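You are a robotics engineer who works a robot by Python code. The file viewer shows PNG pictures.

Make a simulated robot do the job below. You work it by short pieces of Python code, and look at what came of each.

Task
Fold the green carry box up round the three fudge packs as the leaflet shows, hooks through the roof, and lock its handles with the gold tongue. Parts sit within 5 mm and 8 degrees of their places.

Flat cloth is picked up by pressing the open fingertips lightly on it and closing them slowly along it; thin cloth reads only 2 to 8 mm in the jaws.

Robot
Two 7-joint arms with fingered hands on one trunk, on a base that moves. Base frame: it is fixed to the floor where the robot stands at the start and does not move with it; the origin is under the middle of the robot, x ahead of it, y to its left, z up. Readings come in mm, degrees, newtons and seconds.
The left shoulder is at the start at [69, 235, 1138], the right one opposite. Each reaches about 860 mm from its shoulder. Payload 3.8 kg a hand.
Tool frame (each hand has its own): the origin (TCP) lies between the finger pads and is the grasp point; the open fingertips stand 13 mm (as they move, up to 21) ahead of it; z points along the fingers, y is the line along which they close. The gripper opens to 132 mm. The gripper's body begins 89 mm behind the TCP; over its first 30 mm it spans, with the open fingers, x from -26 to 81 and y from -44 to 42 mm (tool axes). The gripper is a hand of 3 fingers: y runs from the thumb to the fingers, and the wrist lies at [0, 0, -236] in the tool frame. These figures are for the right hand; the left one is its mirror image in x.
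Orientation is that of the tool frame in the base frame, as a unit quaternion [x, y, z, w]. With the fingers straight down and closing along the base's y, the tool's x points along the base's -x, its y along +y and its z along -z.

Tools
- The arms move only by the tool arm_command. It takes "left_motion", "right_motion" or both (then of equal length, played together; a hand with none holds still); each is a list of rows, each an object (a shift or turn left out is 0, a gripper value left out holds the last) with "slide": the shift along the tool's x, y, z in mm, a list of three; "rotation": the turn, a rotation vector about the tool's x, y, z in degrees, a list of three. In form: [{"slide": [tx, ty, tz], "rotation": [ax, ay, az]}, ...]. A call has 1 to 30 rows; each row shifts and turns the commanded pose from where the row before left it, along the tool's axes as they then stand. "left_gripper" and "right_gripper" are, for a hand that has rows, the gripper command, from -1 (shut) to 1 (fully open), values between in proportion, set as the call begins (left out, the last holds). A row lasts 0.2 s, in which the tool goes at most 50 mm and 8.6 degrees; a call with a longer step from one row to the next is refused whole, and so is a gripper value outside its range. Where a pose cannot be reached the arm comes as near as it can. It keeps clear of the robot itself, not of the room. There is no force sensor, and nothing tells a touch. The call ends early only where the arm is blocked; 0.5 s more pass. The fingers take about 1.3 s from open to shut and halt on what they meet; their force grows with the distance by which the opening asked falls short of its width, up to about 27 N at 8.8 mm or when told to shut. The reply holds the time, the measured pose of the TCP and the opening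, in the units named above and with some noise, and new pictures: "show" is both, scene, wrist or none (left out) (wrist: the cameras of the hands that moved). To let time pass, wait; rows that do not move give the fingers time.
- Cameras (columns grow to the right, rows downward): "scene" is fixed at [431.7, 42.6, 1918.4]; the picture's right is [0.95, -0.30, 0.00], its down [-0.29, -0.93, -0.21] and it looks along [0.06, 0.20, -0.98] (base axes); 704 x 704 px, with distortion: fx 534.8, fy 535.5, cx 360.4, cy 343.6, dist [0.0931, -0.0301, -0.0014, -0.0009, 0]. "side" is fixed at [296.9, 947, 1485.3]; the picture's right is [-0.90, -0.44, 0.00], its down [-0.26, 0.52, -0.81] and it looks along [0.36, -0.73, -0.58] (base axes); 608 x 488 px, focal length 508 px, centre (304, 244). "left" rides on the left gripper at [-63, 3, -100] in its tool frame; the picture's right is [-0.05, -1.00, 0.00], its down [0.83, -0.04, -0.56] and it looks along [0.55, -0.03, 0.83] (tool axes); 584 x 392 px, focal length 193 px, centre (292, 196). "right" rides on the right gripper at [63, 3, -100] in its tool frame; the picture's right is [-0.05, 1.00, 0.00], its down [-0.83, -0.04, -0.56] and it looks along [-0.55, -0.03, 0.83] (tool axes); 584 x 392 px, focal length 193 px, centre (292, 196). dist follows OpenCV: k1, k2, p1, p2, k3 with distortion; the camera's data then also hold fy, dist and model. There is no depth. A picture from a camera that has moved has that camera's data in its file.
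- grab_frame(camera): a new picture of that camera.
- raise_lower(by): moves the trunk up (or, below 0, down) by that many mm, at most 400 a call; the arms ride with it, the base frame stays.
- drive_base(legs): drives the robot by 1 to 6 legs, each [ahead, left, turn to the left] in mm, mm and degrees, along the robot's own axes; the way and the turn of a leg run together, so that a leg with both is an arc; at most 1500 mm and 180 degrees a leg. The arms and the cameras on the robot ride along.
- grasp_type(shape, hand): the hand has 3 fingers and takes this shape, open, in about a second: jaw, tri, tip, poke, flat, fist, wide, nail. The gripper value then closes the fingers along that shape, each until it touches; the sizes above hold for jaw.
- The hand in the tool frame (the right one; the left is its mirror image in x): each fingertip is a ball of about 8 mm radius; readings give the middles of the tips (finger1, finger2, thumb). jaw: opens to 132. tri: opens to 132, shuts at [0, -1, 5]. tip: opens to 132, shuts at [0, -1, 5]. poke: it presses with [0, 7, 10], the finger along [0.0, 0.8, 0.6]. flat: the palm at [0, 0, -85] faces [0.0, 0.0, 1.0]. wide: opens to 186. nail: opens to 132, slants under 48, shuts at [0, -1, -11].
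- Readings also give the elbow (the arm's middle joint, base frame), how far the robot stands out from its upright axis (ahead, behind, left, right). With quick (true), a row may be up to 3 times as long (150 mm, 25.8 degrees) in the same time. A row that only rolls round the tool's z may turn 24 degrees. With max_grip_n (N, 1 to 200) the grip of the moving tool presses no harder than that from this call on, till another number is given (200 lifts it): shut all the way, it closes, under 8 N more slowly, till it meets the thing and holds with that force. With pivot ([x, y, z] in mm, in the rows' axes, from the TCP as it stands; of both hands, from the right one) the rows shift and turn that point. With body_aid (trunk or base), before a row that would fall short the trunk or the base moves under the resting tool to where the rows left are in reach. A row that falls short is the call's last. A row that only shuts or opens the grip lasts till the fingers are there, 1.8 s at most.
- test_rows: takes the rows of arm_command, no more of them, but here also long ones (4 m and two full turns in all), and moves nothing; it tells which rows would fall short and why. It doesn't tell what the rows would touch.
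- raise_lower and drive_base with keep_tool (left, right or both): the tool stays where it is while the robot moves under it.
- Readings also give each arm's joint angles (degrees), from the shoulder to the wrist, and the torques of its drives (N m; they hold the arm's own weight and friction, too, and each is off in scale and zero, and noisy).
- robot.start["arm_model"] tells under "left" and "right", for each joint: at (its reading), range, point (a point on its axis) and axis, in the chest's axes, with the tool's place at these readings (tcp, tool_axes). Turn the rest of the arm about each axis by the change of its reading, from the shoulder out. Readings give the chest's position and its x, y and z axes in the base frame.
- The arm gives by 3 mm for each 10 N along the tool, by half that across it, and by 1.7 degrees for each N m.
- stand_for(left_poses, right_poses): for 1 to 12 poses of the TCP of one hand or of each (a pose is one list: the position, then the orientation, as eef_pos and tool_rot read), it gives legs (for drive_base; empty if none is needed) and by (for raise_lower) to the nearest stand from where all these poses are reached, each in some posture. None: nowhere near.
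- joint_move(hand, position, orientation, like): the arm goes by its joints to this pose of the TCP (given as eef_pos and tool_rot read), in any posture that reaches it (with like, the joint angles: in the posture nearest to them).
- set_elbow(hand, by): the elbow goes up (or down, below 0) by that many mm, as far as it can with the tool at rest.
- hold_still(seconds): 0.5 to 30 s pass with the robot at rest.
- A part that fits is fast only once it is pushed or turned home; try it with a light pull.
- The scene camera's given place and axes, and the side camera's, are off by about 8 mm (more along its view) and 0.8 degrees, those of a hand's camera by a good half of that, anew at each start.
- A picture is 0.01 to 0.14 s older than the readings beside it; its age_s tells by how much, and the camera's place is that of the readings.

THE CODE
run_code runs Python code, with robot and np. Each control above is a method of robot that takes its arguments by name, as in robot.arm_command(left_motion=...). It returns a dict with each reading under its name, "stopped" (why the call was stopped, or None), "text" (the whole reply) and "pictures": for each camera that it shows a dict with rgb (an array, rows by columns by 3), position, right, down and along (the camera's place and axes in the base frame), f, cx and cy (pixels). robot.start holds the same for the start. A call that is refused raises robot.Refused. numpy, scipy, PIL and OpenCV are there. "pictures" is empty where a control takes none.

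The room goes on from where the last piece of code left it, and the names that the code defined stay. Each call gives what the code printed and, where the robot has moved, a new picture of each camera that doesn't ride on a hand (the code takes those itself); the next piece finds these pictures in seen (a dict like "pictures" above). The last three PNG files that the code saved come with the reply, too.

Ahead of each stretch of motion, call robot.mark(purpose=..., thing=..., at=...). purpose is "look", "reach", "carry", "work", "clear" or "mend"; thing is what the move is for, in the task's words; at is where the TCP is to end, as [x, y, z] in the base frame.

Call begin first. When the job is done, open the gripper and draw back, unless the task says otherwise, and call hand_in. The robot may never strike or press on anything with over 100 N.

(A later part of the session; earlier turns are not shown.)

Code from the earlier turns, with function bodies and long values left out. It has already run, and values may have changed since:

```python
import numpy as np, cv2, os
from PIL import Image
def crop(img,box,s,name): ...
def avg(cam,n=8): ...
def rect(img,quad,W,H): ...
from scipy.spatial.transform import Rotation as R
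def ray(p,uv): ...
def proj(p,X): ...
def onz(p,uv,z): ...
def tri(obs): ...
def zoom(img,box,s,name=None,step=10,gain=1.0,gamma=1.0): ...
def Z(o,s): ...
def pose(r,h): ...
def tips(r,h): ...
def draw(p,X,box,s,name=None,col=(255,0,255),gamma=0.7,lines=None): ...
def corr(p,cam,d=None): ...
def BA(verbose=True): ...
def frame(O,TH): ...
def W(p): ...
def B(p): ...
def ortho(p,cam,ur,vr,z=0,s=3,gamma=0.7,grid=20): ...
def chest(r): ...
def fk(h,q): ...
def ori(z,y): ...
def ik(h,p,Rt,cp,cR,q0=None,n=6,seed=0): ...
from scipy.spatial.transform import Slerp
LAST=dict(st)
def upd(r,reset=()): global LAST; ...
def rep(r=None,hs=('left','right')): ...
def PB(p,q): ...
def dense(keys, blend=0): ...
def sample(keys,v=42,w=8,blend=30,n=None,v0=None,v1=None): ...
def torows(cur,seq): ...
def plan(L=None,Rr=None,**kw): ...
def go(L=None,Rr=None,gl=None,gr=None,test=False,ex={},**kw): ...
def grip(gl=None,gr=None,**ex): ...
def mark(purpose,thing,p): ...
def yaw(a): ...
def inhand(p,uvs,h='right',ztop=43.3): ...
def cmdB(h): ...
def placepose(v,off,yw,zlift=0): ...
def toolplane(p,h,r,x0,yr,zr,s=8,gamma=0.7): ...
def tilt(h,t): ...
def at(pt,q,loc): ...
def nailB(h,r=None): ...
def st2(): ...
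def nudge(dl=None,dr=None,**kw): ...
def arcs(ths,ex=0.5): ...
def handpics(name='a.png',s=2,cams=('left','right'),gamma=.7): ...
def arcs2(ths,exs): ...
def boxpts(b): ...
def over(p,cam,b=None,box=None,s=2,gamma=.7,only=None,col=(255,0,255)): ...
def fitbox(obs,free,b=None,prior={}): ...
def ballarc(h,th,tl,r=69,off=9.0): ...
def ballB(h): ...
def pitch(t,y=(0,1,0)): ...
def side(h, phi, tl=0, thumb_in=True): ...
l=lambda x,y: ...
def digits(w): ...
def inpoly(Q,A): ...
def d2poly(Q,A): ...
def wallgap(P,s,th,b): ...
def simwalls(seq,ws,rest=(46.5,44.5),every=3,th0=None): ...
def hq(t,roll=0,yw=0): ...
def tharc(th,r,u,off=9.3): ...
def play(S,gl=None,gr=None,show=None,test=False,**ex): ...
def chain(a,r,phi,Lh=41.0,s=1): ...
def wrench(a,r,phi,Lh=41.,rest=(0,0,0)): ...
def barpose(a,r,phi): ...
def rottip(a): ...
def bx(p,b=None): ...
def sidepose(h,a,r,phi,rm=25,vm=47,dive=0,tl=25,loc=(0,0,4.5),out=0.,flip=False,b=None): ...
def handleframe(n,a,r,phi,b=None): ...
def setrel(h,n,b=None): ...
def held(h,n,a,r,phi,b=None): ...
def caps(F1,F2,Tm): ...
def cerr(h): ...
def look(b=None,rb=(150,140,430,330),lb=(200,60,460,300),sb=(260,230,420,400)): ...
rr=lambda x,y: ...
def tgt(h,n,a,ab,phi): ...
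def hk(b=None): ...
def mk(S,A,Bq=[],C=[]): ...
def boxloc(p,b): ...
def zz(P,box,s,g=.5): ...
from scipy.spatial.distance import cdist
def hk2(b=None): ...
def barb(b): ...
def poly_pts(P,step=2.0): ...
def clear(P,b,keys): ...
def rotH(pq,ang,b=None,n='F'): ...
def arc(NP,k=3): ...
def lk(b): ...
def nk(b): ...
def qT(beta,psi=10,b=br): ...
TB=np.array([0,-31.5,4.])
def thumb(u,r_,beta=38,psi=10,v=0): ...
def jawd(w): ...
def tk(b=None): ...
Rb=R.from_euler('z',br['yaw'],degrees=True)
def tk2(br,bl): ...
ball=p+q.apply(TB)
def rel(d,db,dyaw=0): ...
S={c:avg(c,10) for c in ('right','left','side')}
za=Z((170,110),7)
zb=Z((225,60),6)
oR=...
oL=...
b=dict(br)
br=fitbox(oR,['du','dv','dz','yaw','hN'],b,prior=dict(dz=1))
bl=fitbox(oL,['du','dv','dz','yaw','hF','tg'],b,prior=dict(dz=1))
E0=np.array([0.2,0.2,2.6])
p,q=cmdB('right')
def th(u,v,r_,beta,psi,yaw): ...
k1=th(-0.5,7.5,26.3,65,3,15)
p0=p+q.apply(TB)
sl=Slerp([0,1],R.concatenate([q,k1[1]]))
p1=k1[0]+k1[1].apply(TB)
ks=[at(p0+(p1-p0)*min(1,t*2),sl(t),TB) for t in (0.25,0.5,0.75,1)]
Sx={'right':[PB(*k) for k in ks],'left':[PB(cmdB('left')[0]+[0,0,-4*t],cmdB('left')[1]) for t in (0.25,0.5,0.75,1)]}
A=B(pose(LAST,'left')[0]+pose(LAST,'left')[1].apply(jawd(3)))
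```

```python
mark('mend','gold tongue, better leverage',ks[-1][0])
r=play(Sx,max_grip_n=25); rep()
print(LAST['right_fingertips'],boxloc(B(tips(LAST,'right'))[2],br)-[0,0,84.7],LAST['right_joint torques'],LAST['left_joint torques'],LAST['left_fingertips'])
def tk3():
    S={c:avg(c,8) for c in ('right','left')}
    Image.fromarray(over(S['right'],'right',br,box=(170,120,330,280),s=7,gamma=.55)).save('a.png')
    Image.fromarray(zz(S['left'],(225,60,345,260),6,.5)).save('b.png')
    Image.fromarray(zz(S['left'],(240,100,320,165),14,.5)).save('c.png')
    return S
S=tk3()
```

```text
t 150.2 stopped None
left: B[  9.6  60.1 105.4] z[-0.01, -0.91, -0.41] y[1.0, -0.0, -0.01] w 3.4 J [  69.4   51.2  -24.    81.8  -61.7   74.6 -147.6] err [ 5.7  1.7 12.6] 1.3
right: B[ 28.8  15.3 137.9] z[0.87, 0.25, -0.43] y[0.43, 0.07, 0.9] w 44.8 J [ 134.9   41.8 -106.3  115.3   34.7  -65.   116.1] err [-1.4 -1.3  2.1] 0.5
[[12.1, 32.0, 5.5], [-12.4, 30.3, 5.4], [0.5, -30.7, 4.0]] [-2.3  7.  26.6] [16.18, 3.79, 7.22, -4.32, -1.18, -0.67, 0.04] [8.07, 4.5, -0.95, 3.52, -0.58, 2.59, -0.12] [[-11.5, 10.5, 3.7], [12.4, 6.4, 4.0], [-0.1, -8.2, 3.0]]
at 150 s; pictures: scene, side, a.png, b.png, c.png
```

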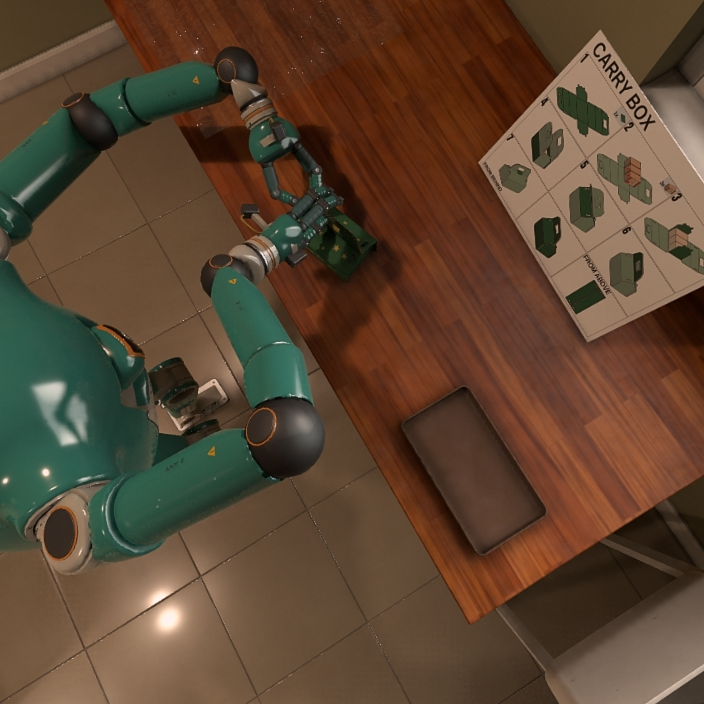

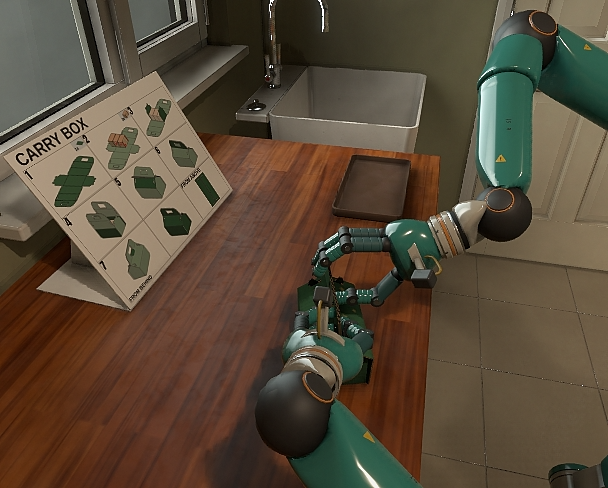

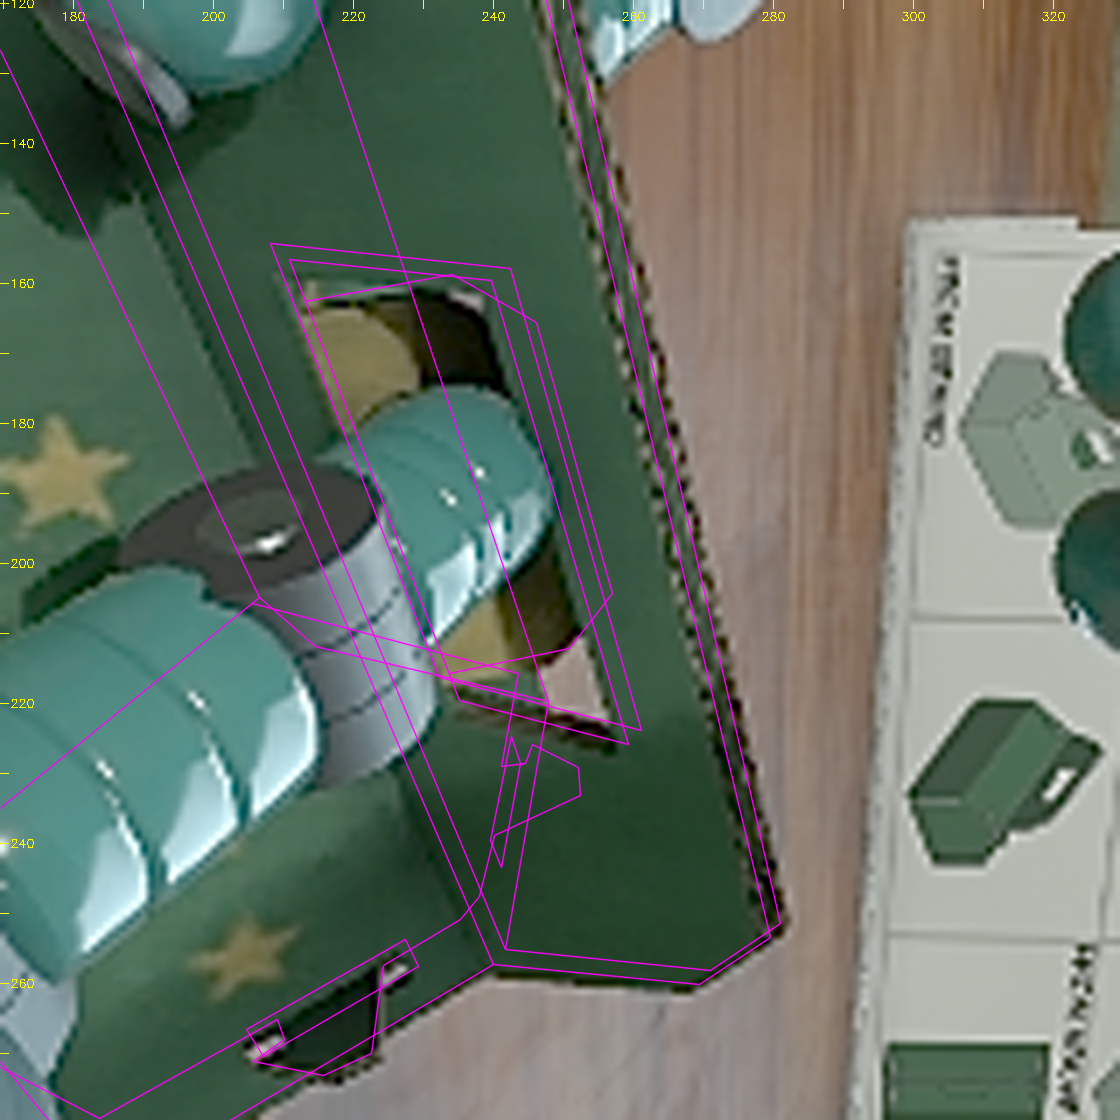

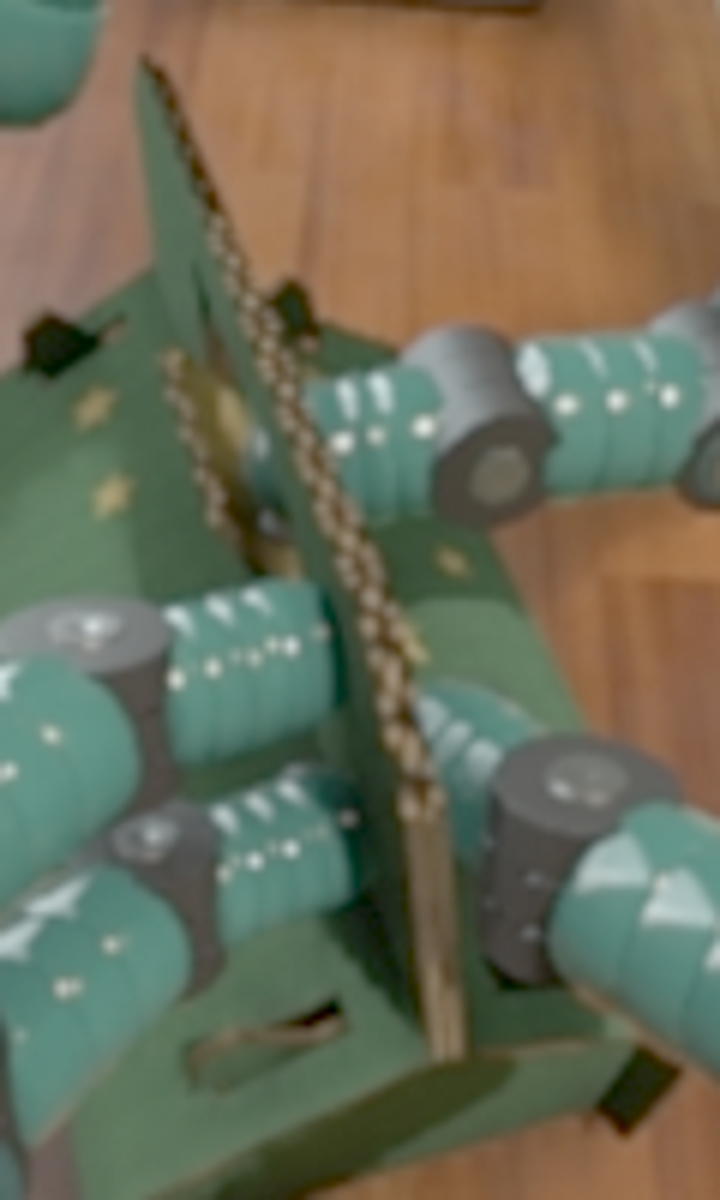

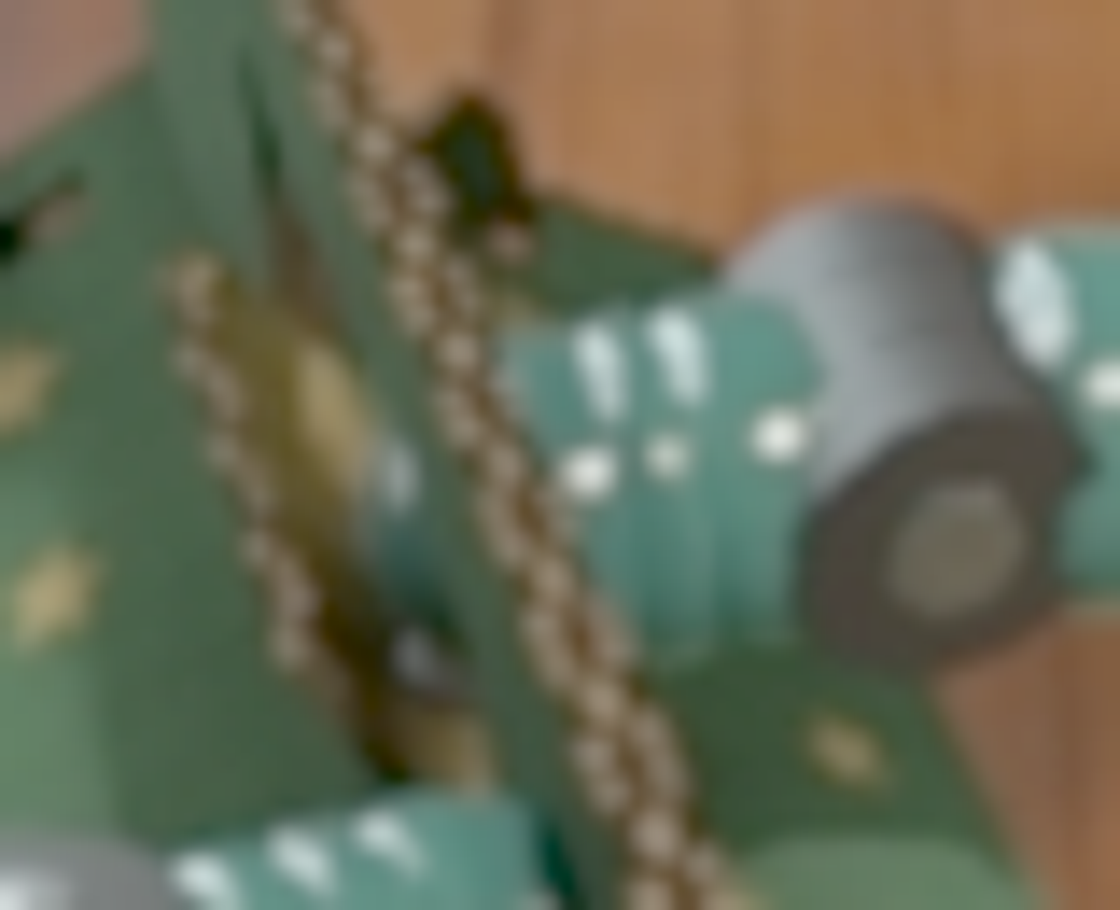

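```python
Rb=R.from_euler('z',br['yaw'],degrees=True)
mark('work','gold tongue through the far handle',cmdB('right')[0]+Rb.apply([11,0,0]))
r=nudge(dr=Rb.apply([11,0,0.2]),n=4); rep(hs=['left'])
print(LAST['right_fingertips'],boxloc(B(tips(LAST,'right'))[2],br)-[0,0,84.7],LAST['right_joint torques'],LAST['left_joint torques'],LAST['left_fingertips'])
S=tk3()
```

```text
t 151.5 stopped None
right: B[ 38.   19.7 137. ] z[0.87, 0.25, -0.43] y[0.43, 0.07, 0.9] w 46.7 J [ 134.4   41.2 -106.   112.7   35.2  -63.5  114.8] err [-2.5 -0.4  1. ] 0.5
t 151.5 stopped None
left: B[  9.5  60.1 105.4] z[-0.01, -0.91, -0.41] y[1.0, -0.0, -0.01] w 3.4 J [  69.3   51.2  -24.    81.8  -61.6   74.5 -147.6] err [ 5.6  1.7 12.6] 1.3
[[12.1, 32.0, 5.5], [-12.4, 30.3, 5.4], [-0.2, -31.4, 4.0]] [ 7.5  7.6 25.1] [15.63, 5.03, 6.71, -5.34, -1.13, -0.89, 0.01] [8.55, 5.15, -1.16, 3.9, -0.59, 2.82, -0.09] [[-11.5, 10.5, 3.7], [12.4, 6.4, 4.0], [-0.1, -8.2, 3.0]]
at 151 s; pictures: scene, side, a.png, b.png, c.png
```

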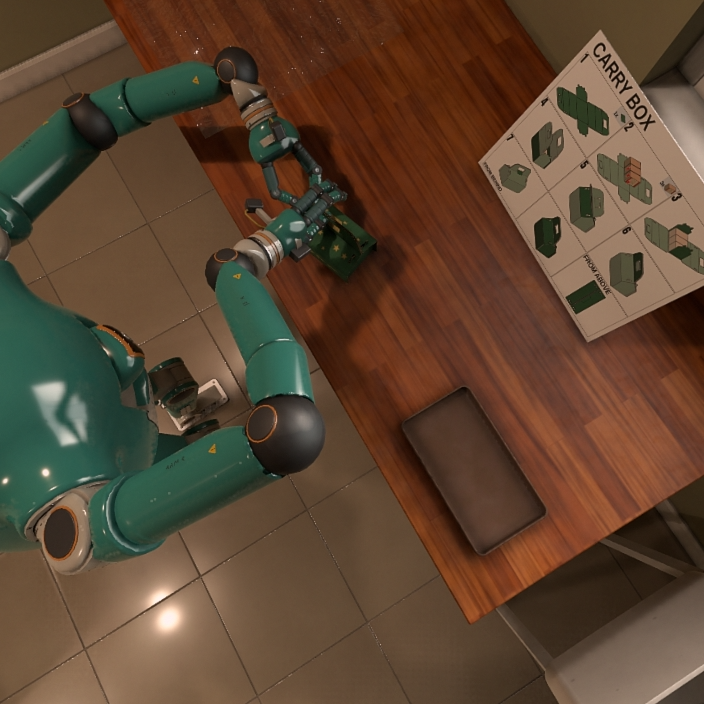

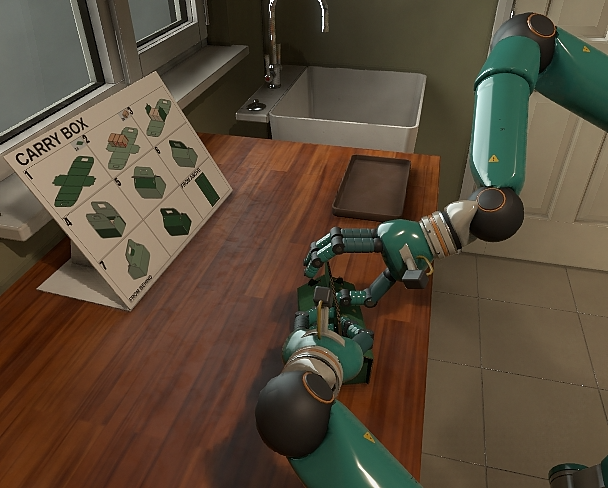

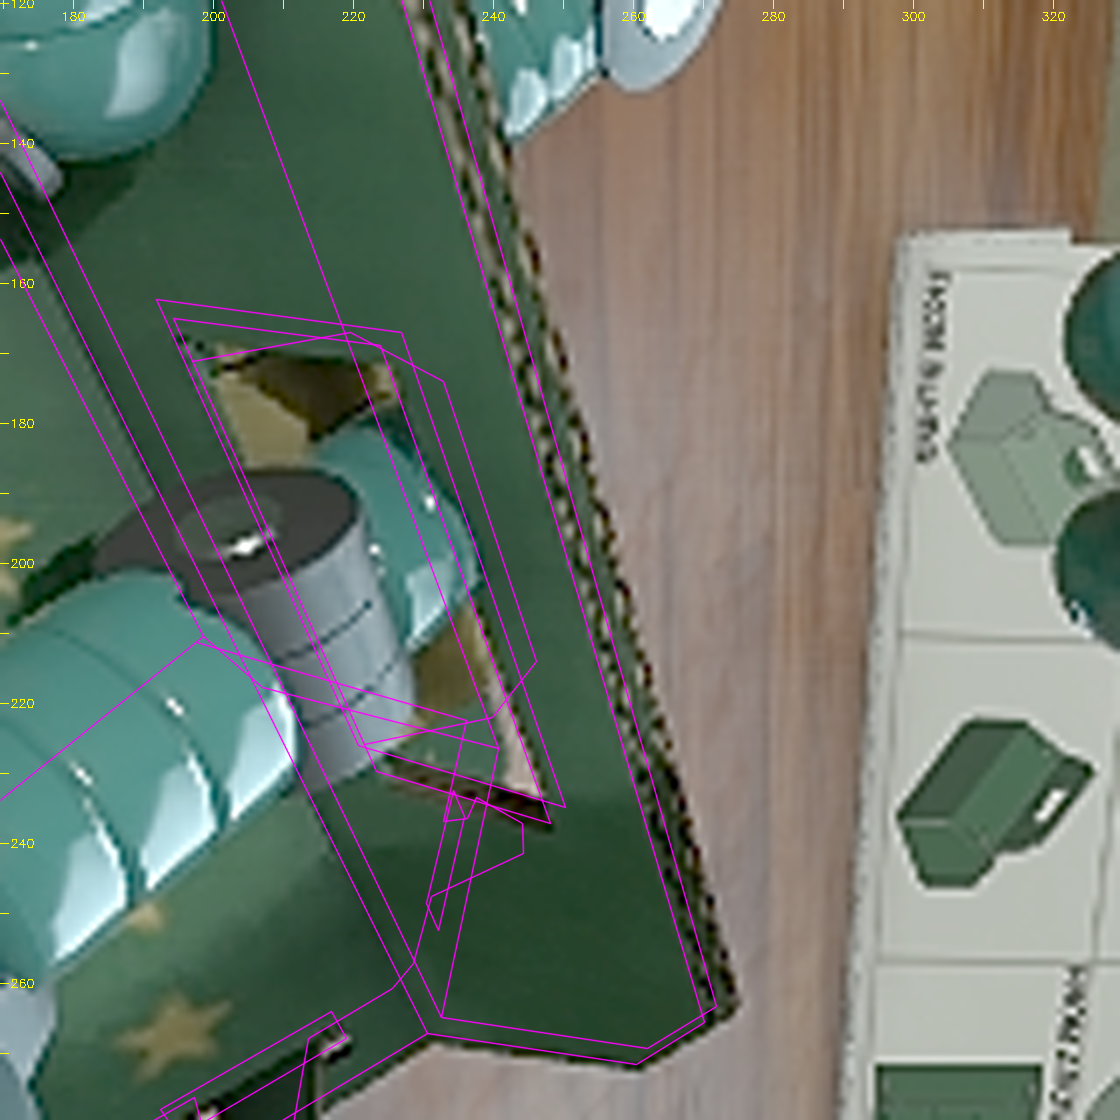

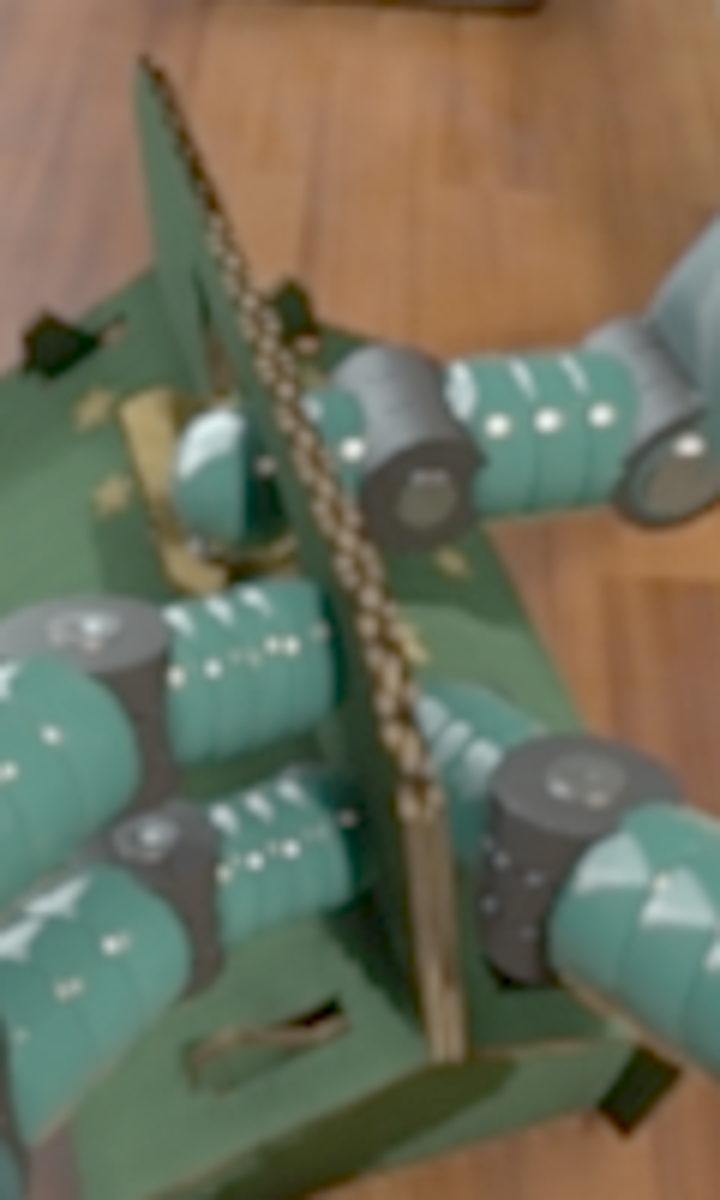

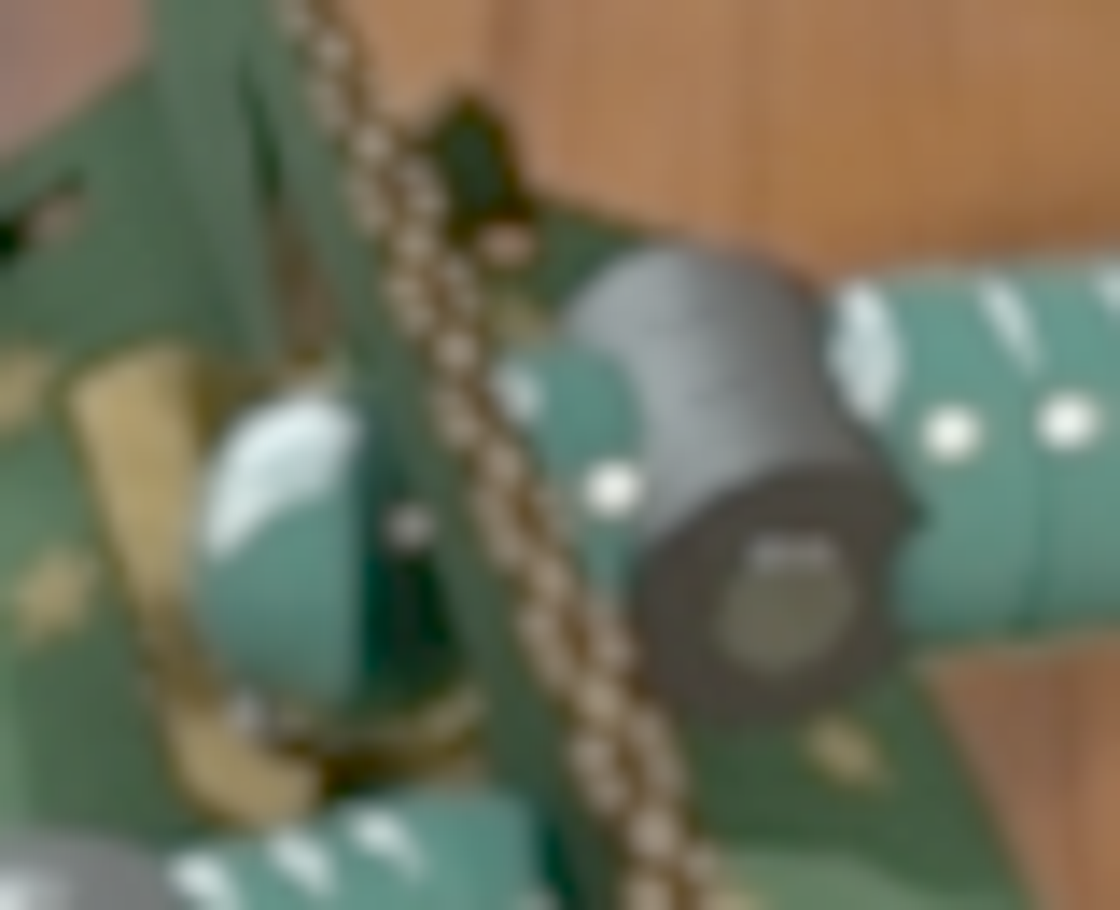

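```python
ks=[th(12,7,24,55,5,15),th(13,6,21,43,8,14),th(13.5,5,17.5,30,11,13)]
Lp,Lq=pose(LAST,'left'); LC=B(Lp+Lq.apply(np.array([[-63,3,-100],[-78,3,-100],[-45,0,-115]])))
for k in ks: print(cdist(LC,k[0]+k[1].apply(np.array([[63,3,-100],[78,3,-100]]))).min().round())
_=go(Rr=ks,n=7,blend=1,test=True)
mark('work','gold tongue folded down behind the far handle',ks[-1][0])
r=go(Rr=ks,n=7,blend=1); rep(hs=['left'])
print(LAST['right_fingertips'],boxloc(B(tips(LAST,'right'))[2],br)-[0,0,84.7],LAST['right_joint torques'],LAST['left_joint torques'],LAST['left_fingertips'])
br['tg']=105
S=tk3()
```

```text
82.0
65.0
54.0
7 rows; every row is in reach
right fingertips at the last pose, as now bent (base frame): [[557.0, 488.0, 1035.0], [567.0, 467.0, 1030.0], [510.0, 458.0, 1003.0]]
t 153.3 stopped None
right: B[ 59.4  20.7 119. ] z[0.45, 0.28, -0.85] y[0.86, 0.1, 0.5] w 46.7 J [132.1  40.  -99.8  84.4  95.8 -51.5  64.6] err [-0.5  0.9  3.4] 0.3
t 153.3 stopped None
left: B[  9.6  60.2 105.4] z[-0.01, -0.91, -0.41] y[1.0, -0.01, -0.01] w 3.4 J [  68.8   50.8  -24.3   81.2  -61.7   74.5 -148.2] err [ 5.7  1.8 12.6] 1.3
[[12.1, 32.0, 5.5], [-12.4, 30.3, 5.4], [-0.2, -31.4, 4.0]] [13.3  5.6 18.2] [16.59, 6.24, 5.83, -6.09, -0.9, 0.0, -0.13] [8.19, 5.21, -0.98, 3.88, -0.56, 2.93, -0.1] [[-11.5, 10.5, 3.7], [12.4, 6.4, 4.0], [-0.1, -8.2, 3.0]]
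at 153 s; pictures: scene, side, a.png, b.png, c.png
```

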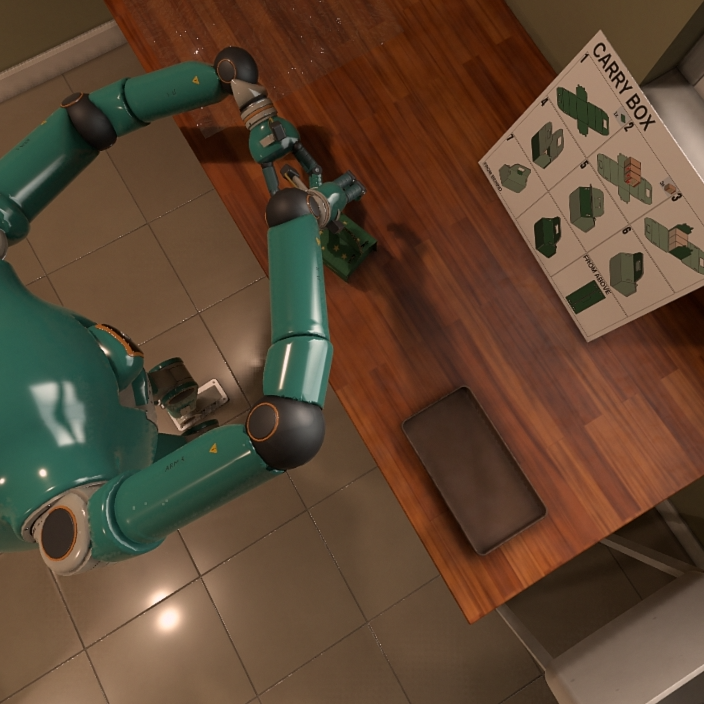

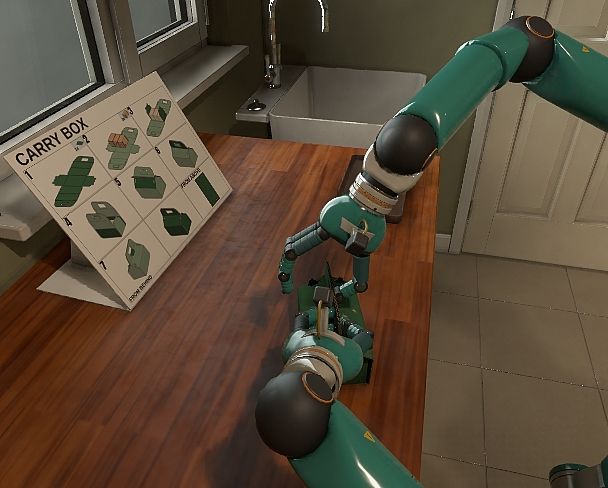

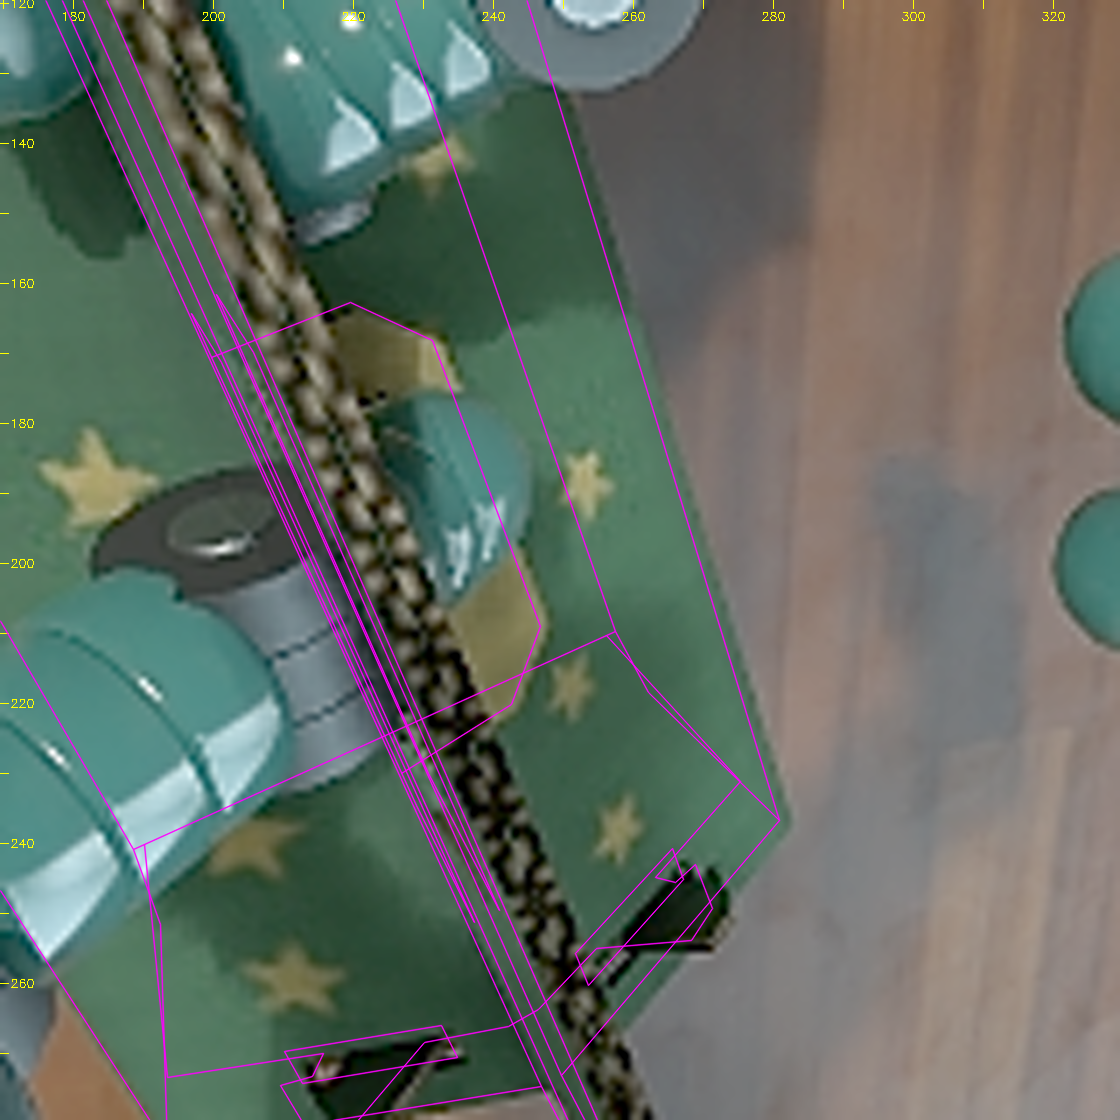

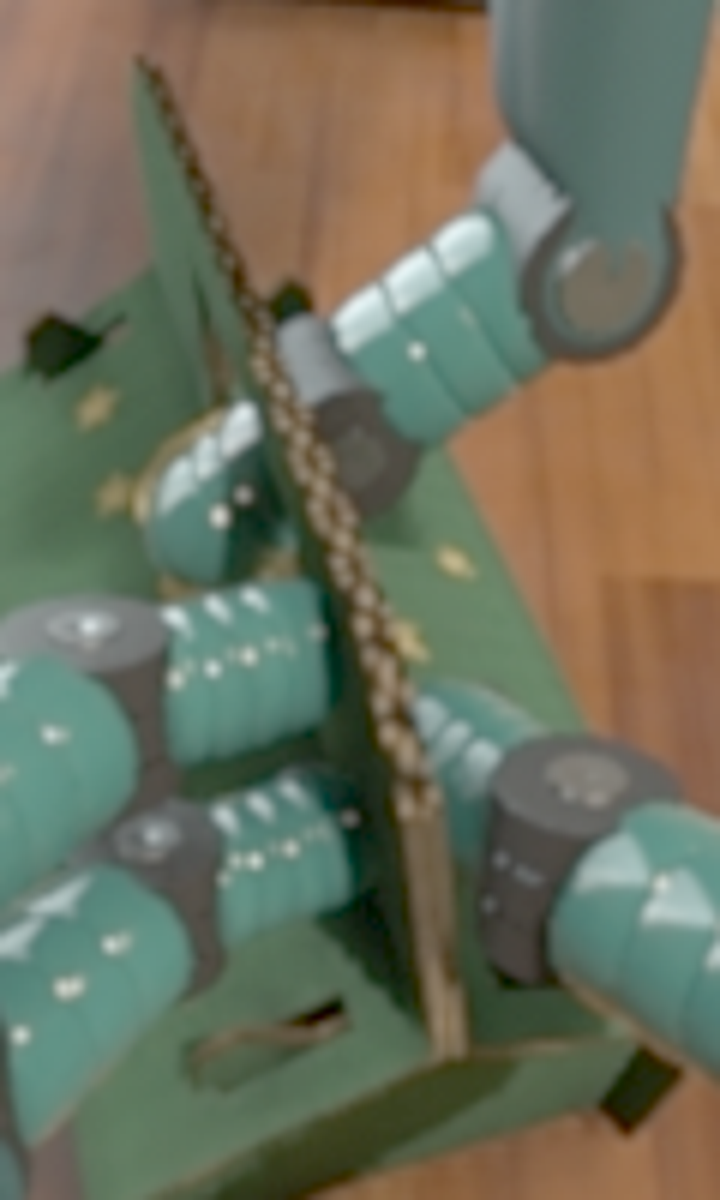

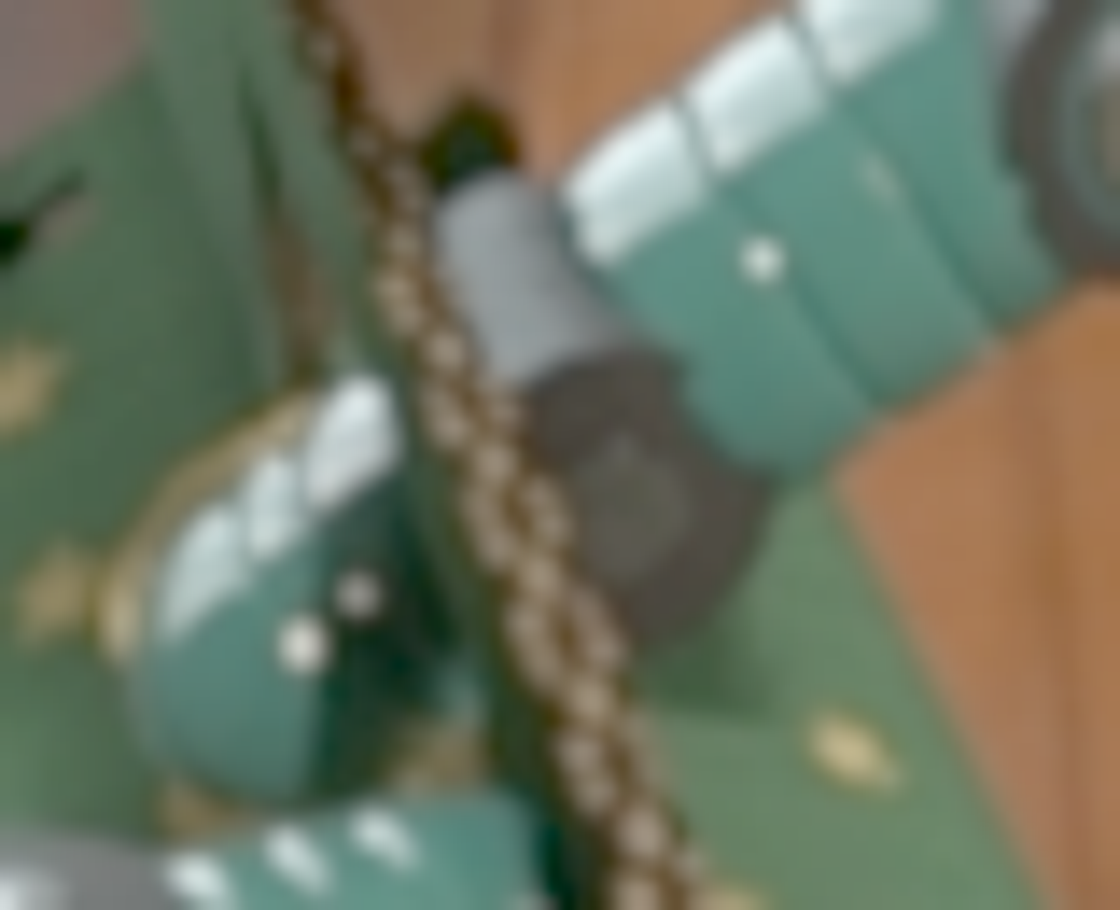

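```python
FBc=np.array([0,31.2,5.4])
def fg(u,v,r_,beta,psi,yaw):
    be=np.radians(beta); qq=R.from_euler('z',yaw,degrees=True)*R.from_euler('x',psi,degrees=True)*ori([np.sin(be),0,-np.cos(be)],[np.cos(be),0,np.sin(be)])
    return at(bx([u,v,84.7+r_],br)-E0,qq,FBc)
ks=[th(-2,4.5,24.3,30,11,13),th(-16,3,28,28,11,14),fg(13.5,2,42,15,10,18)]
for k in ks+[fg(13.5,2,25,15,10,18),fg(13.5,2,10,15,10,18)]:
    C=k[0]+E0+k[1].apply(jawd(46))
    print(cdist(LC,k[0]+k[1].apply(np.array([[63,3,-100],[78,3,-100]]))).min().round(),cdist(A,C).min().round(1),clear(C[:54],br,['hF','rF']),clear(C[54:],br,['rN']))
Sx=plan(Rr=ks,blend=6,v=14,v0=6,v1=8); print(len(Sx['right']))
_=play(Sx,test=True)
```

```text
64.0 39.0 {'hF': 49.4, 'rF': 69.4} {'rN': 23.8}
74.0 45.5 {'hF': 37.2, 'rF': 64.8} {'rN': 30.7}
81.0 29.7 {'hF': 11.6, 'rF': 41.9} {'rN': 45.3}
81.0 27.8 {'hF': 11.8, 'rF': 26.0} {'rN': 30.5}
83.0 31.3 {'hF': 11.9, 'rF': 12.9} {'rN': 17.4}
5
5 rows; every row is in reach
right fingertips at the last pose, as now bent (base frame): [[506.0, 466.0, 1030.0], [518.0, 446.0, 1026.0], [458.0, 426.0, 1013.0]]
at 153 s; pictures: scene, side
```

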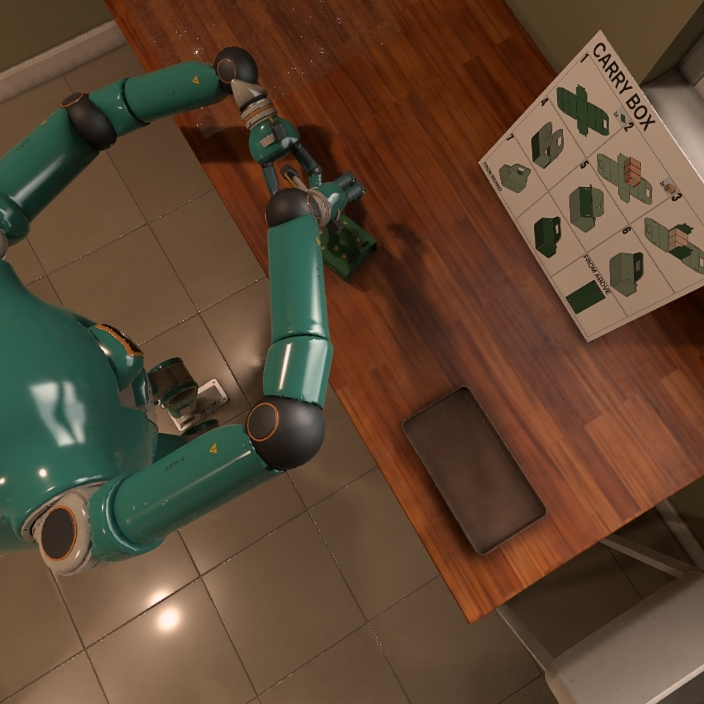

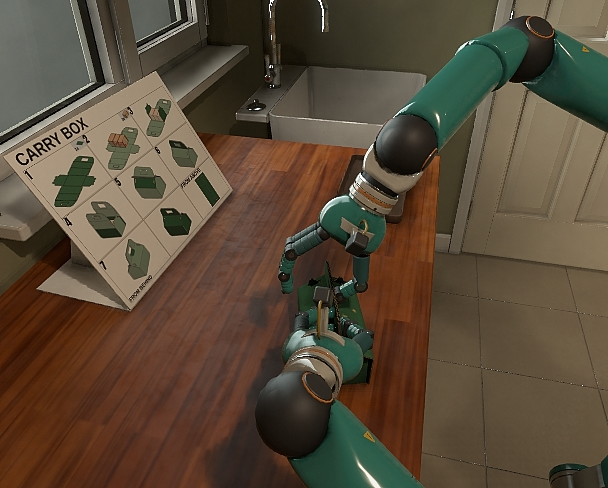

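```python
Sx=plan(Rr=ks,blend=6,v=14,v0=5,v1=7,n=8)
mark('reach','gold tongue from the far side',ks[-1][0])
r=play(Sx); rep()
print(LAST['right_fingertips'],boxloc(B(tips(LAST,'right')),br)-[0,0,84.7],LAST['right_joint torques'])
br['tg']=60
def tk4():
    S={c:avg(c,8) for c in ('right','left')}
    Image.fromarray(over(S['right'],'right',br,box=(220,110,380,270),s=7,gamma=.55)).save('a.png')
    Image.fromarray(zz(S['left'],(215,50,345,260),6,.5)).save('b.png')
    Image.fromarray(over(S['left'],'left',dict(bl,tg=br['tg']),box=(230,95,310,170),s=13,gamma=.5)).save('c.png')
    return S
S=tk4()
```

```text
t 156.1 stopped None
left: B[  7.3  57.8 104.6] z[-0.02, -0.91, -0.41] y[1.0, -0.02, -0.01] w 3.3 J [  68.6   50.4  -24.6   81.   -61.6   74.8 -148.6] err [ 3.4 -0.7 11.8] 1.0
right: B[  5.9   6.7 121. ] z[0.19, 0.24, -0.95] y[0.93, 0.26, 0.25] w 47.2 J [130.1  40.7 -94.2  80.8 111.9 -65.4  47.6] err [0.7 1.2 2.6] 0.3
[[12.1, 32.0, 5.5], [-12.4, 30.3, 5.4], [0.7, -32.9, 4.1]] [[ 15.2  14.6  44. ]
 [ 13.4  -9.4  39.4]
 [-48.    6.4  27.1]] [17.17, 3.94, 7.1, -3.68, 0.3, 0.01, -0.1]
at 156 s; pictures: scene, side, a.png, b.png, c.png
```

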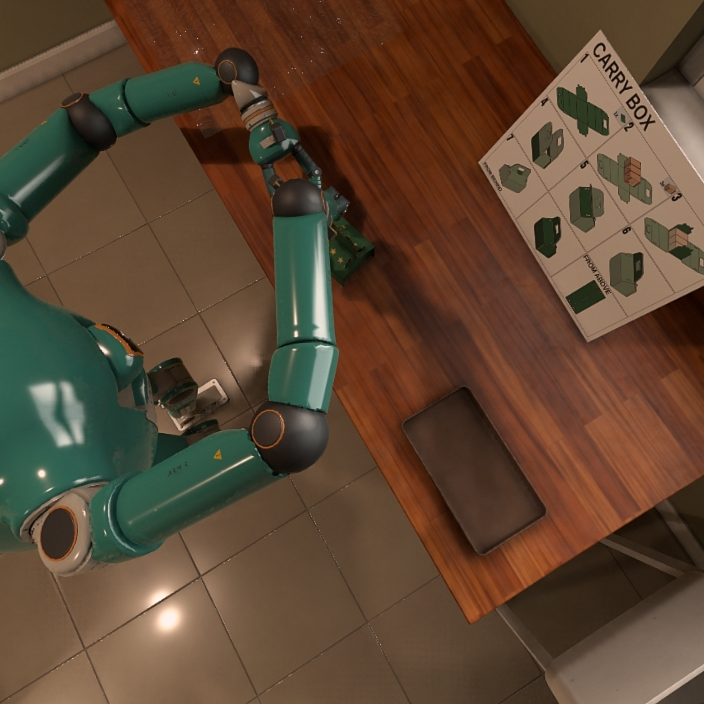

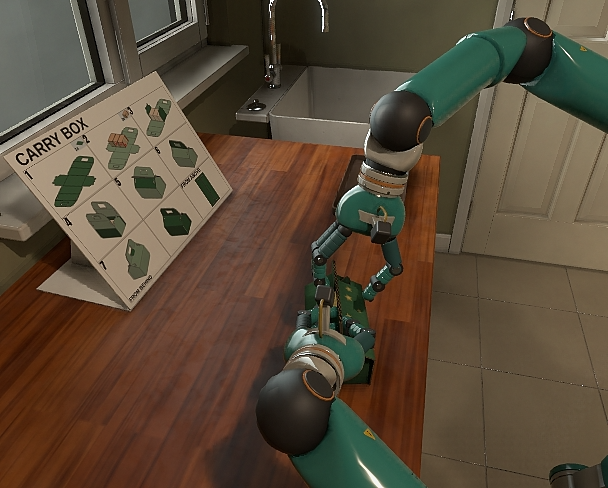

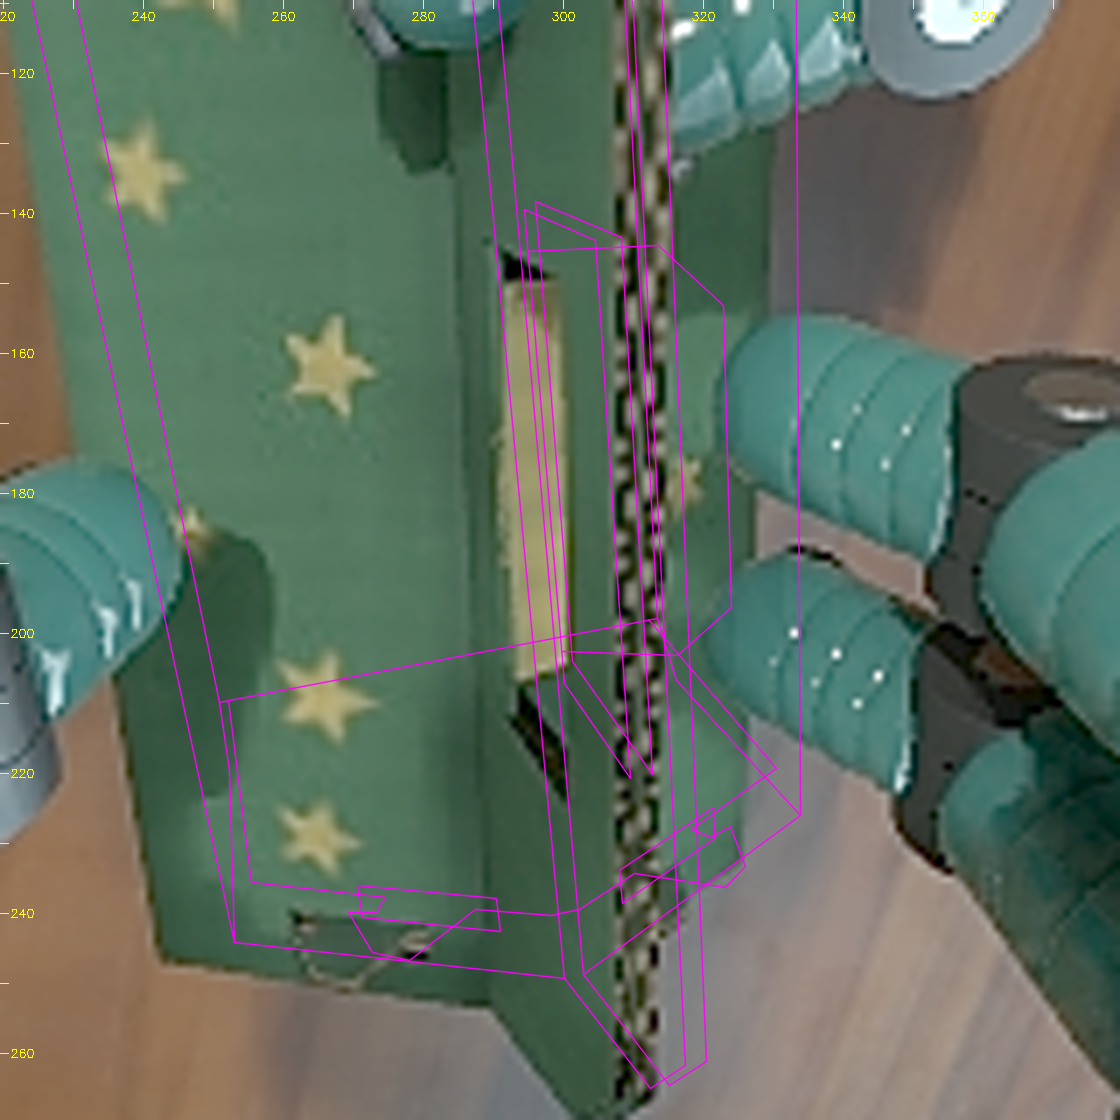

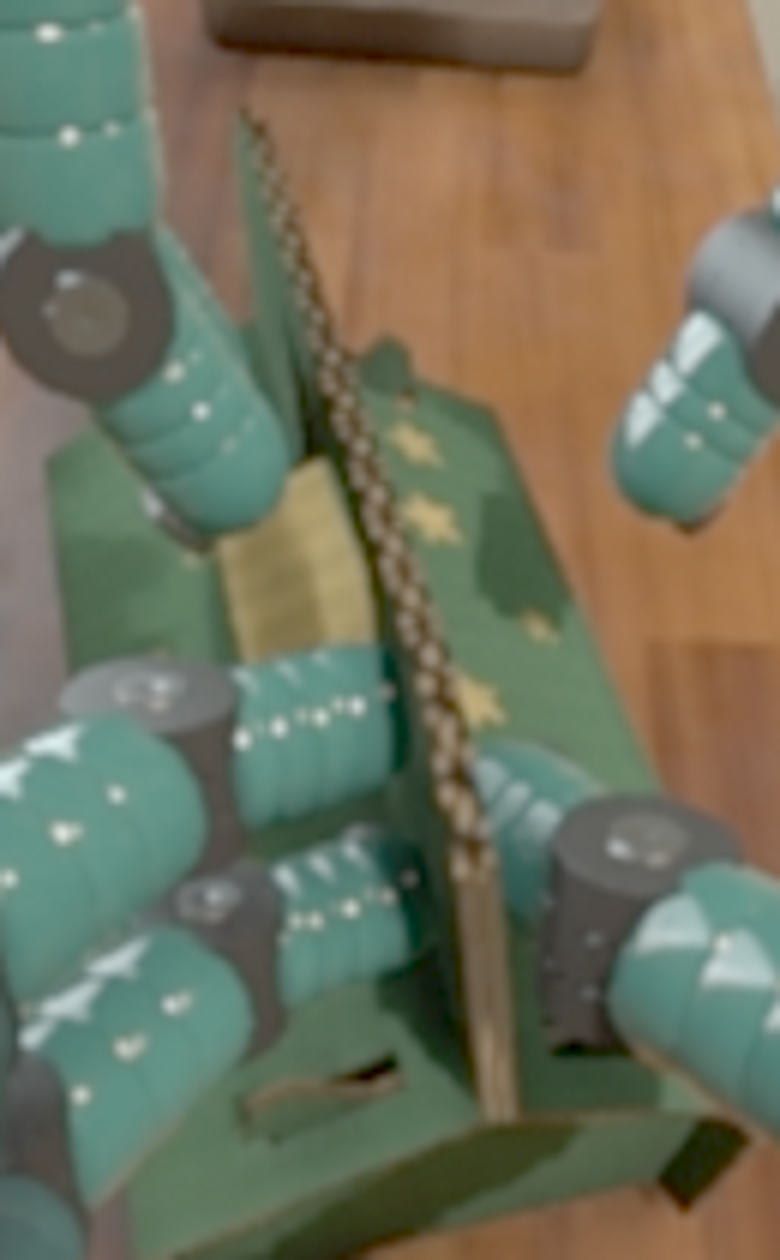

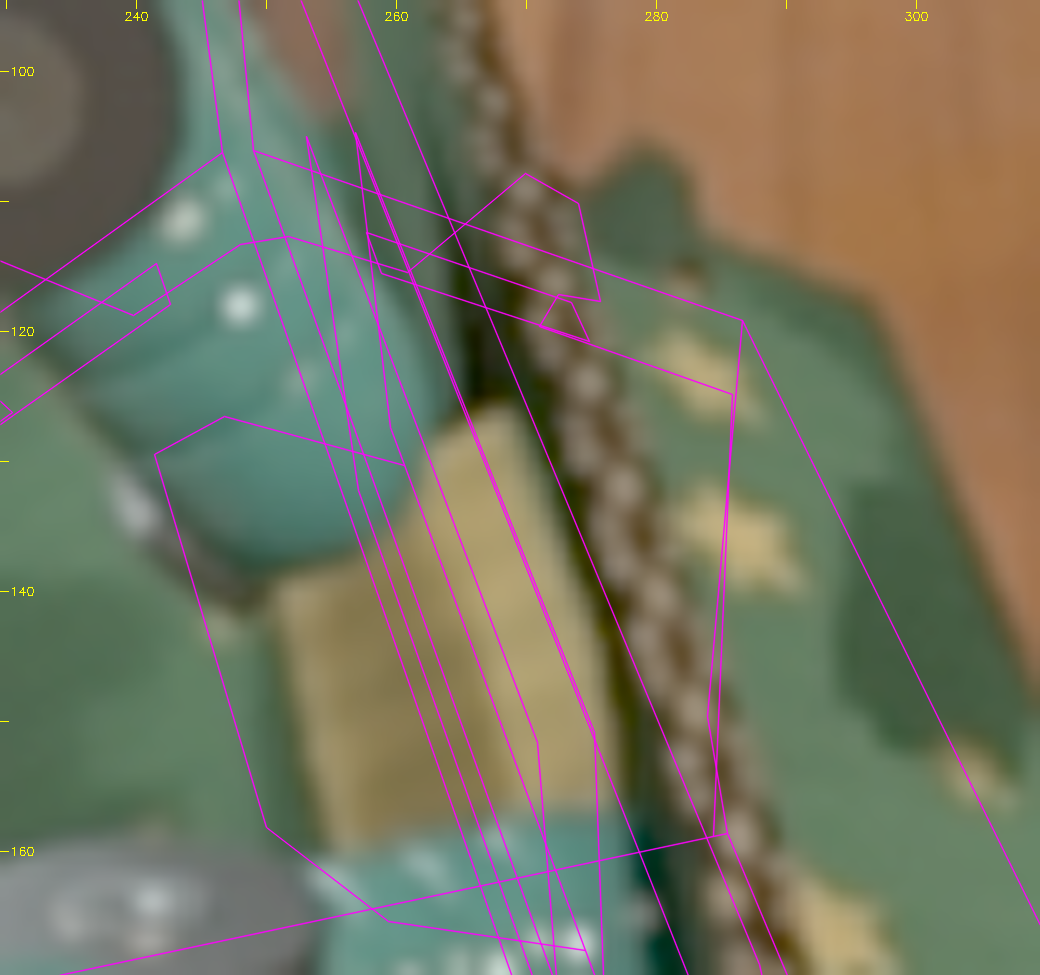

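```python
print(br); print(bl)
tk4()
```

```text
{'du': 23.371550166464196, 'dv': 8.865621055598488, 'dz': -2.8459267175275222, 'yaw': 18.25317459745121, 'eL': 90, 'eR': 90, 'wN': 87.8, 'rN': 63, 'hN': -59.76616808767708, 'wF': 88, 'rF': 62.6, 'hF': -61, 'tg': 60}
{'du': 26.595711886607514, 'dv': 11.799982415977125, 'dz': -3.24986697241911, 'yaw': 18.76574548775256, 'eL': 90, 'eR': 90, 'wN': 87.8, 'rN': 63, 'hN': -59.76616808767708, 'wF': 88, 'rF': 62.6, 'hF': -62.23320441712133, 'tg': 34.71567055901741}
at 156 s; pictures: a.png, b.png, c.png
```

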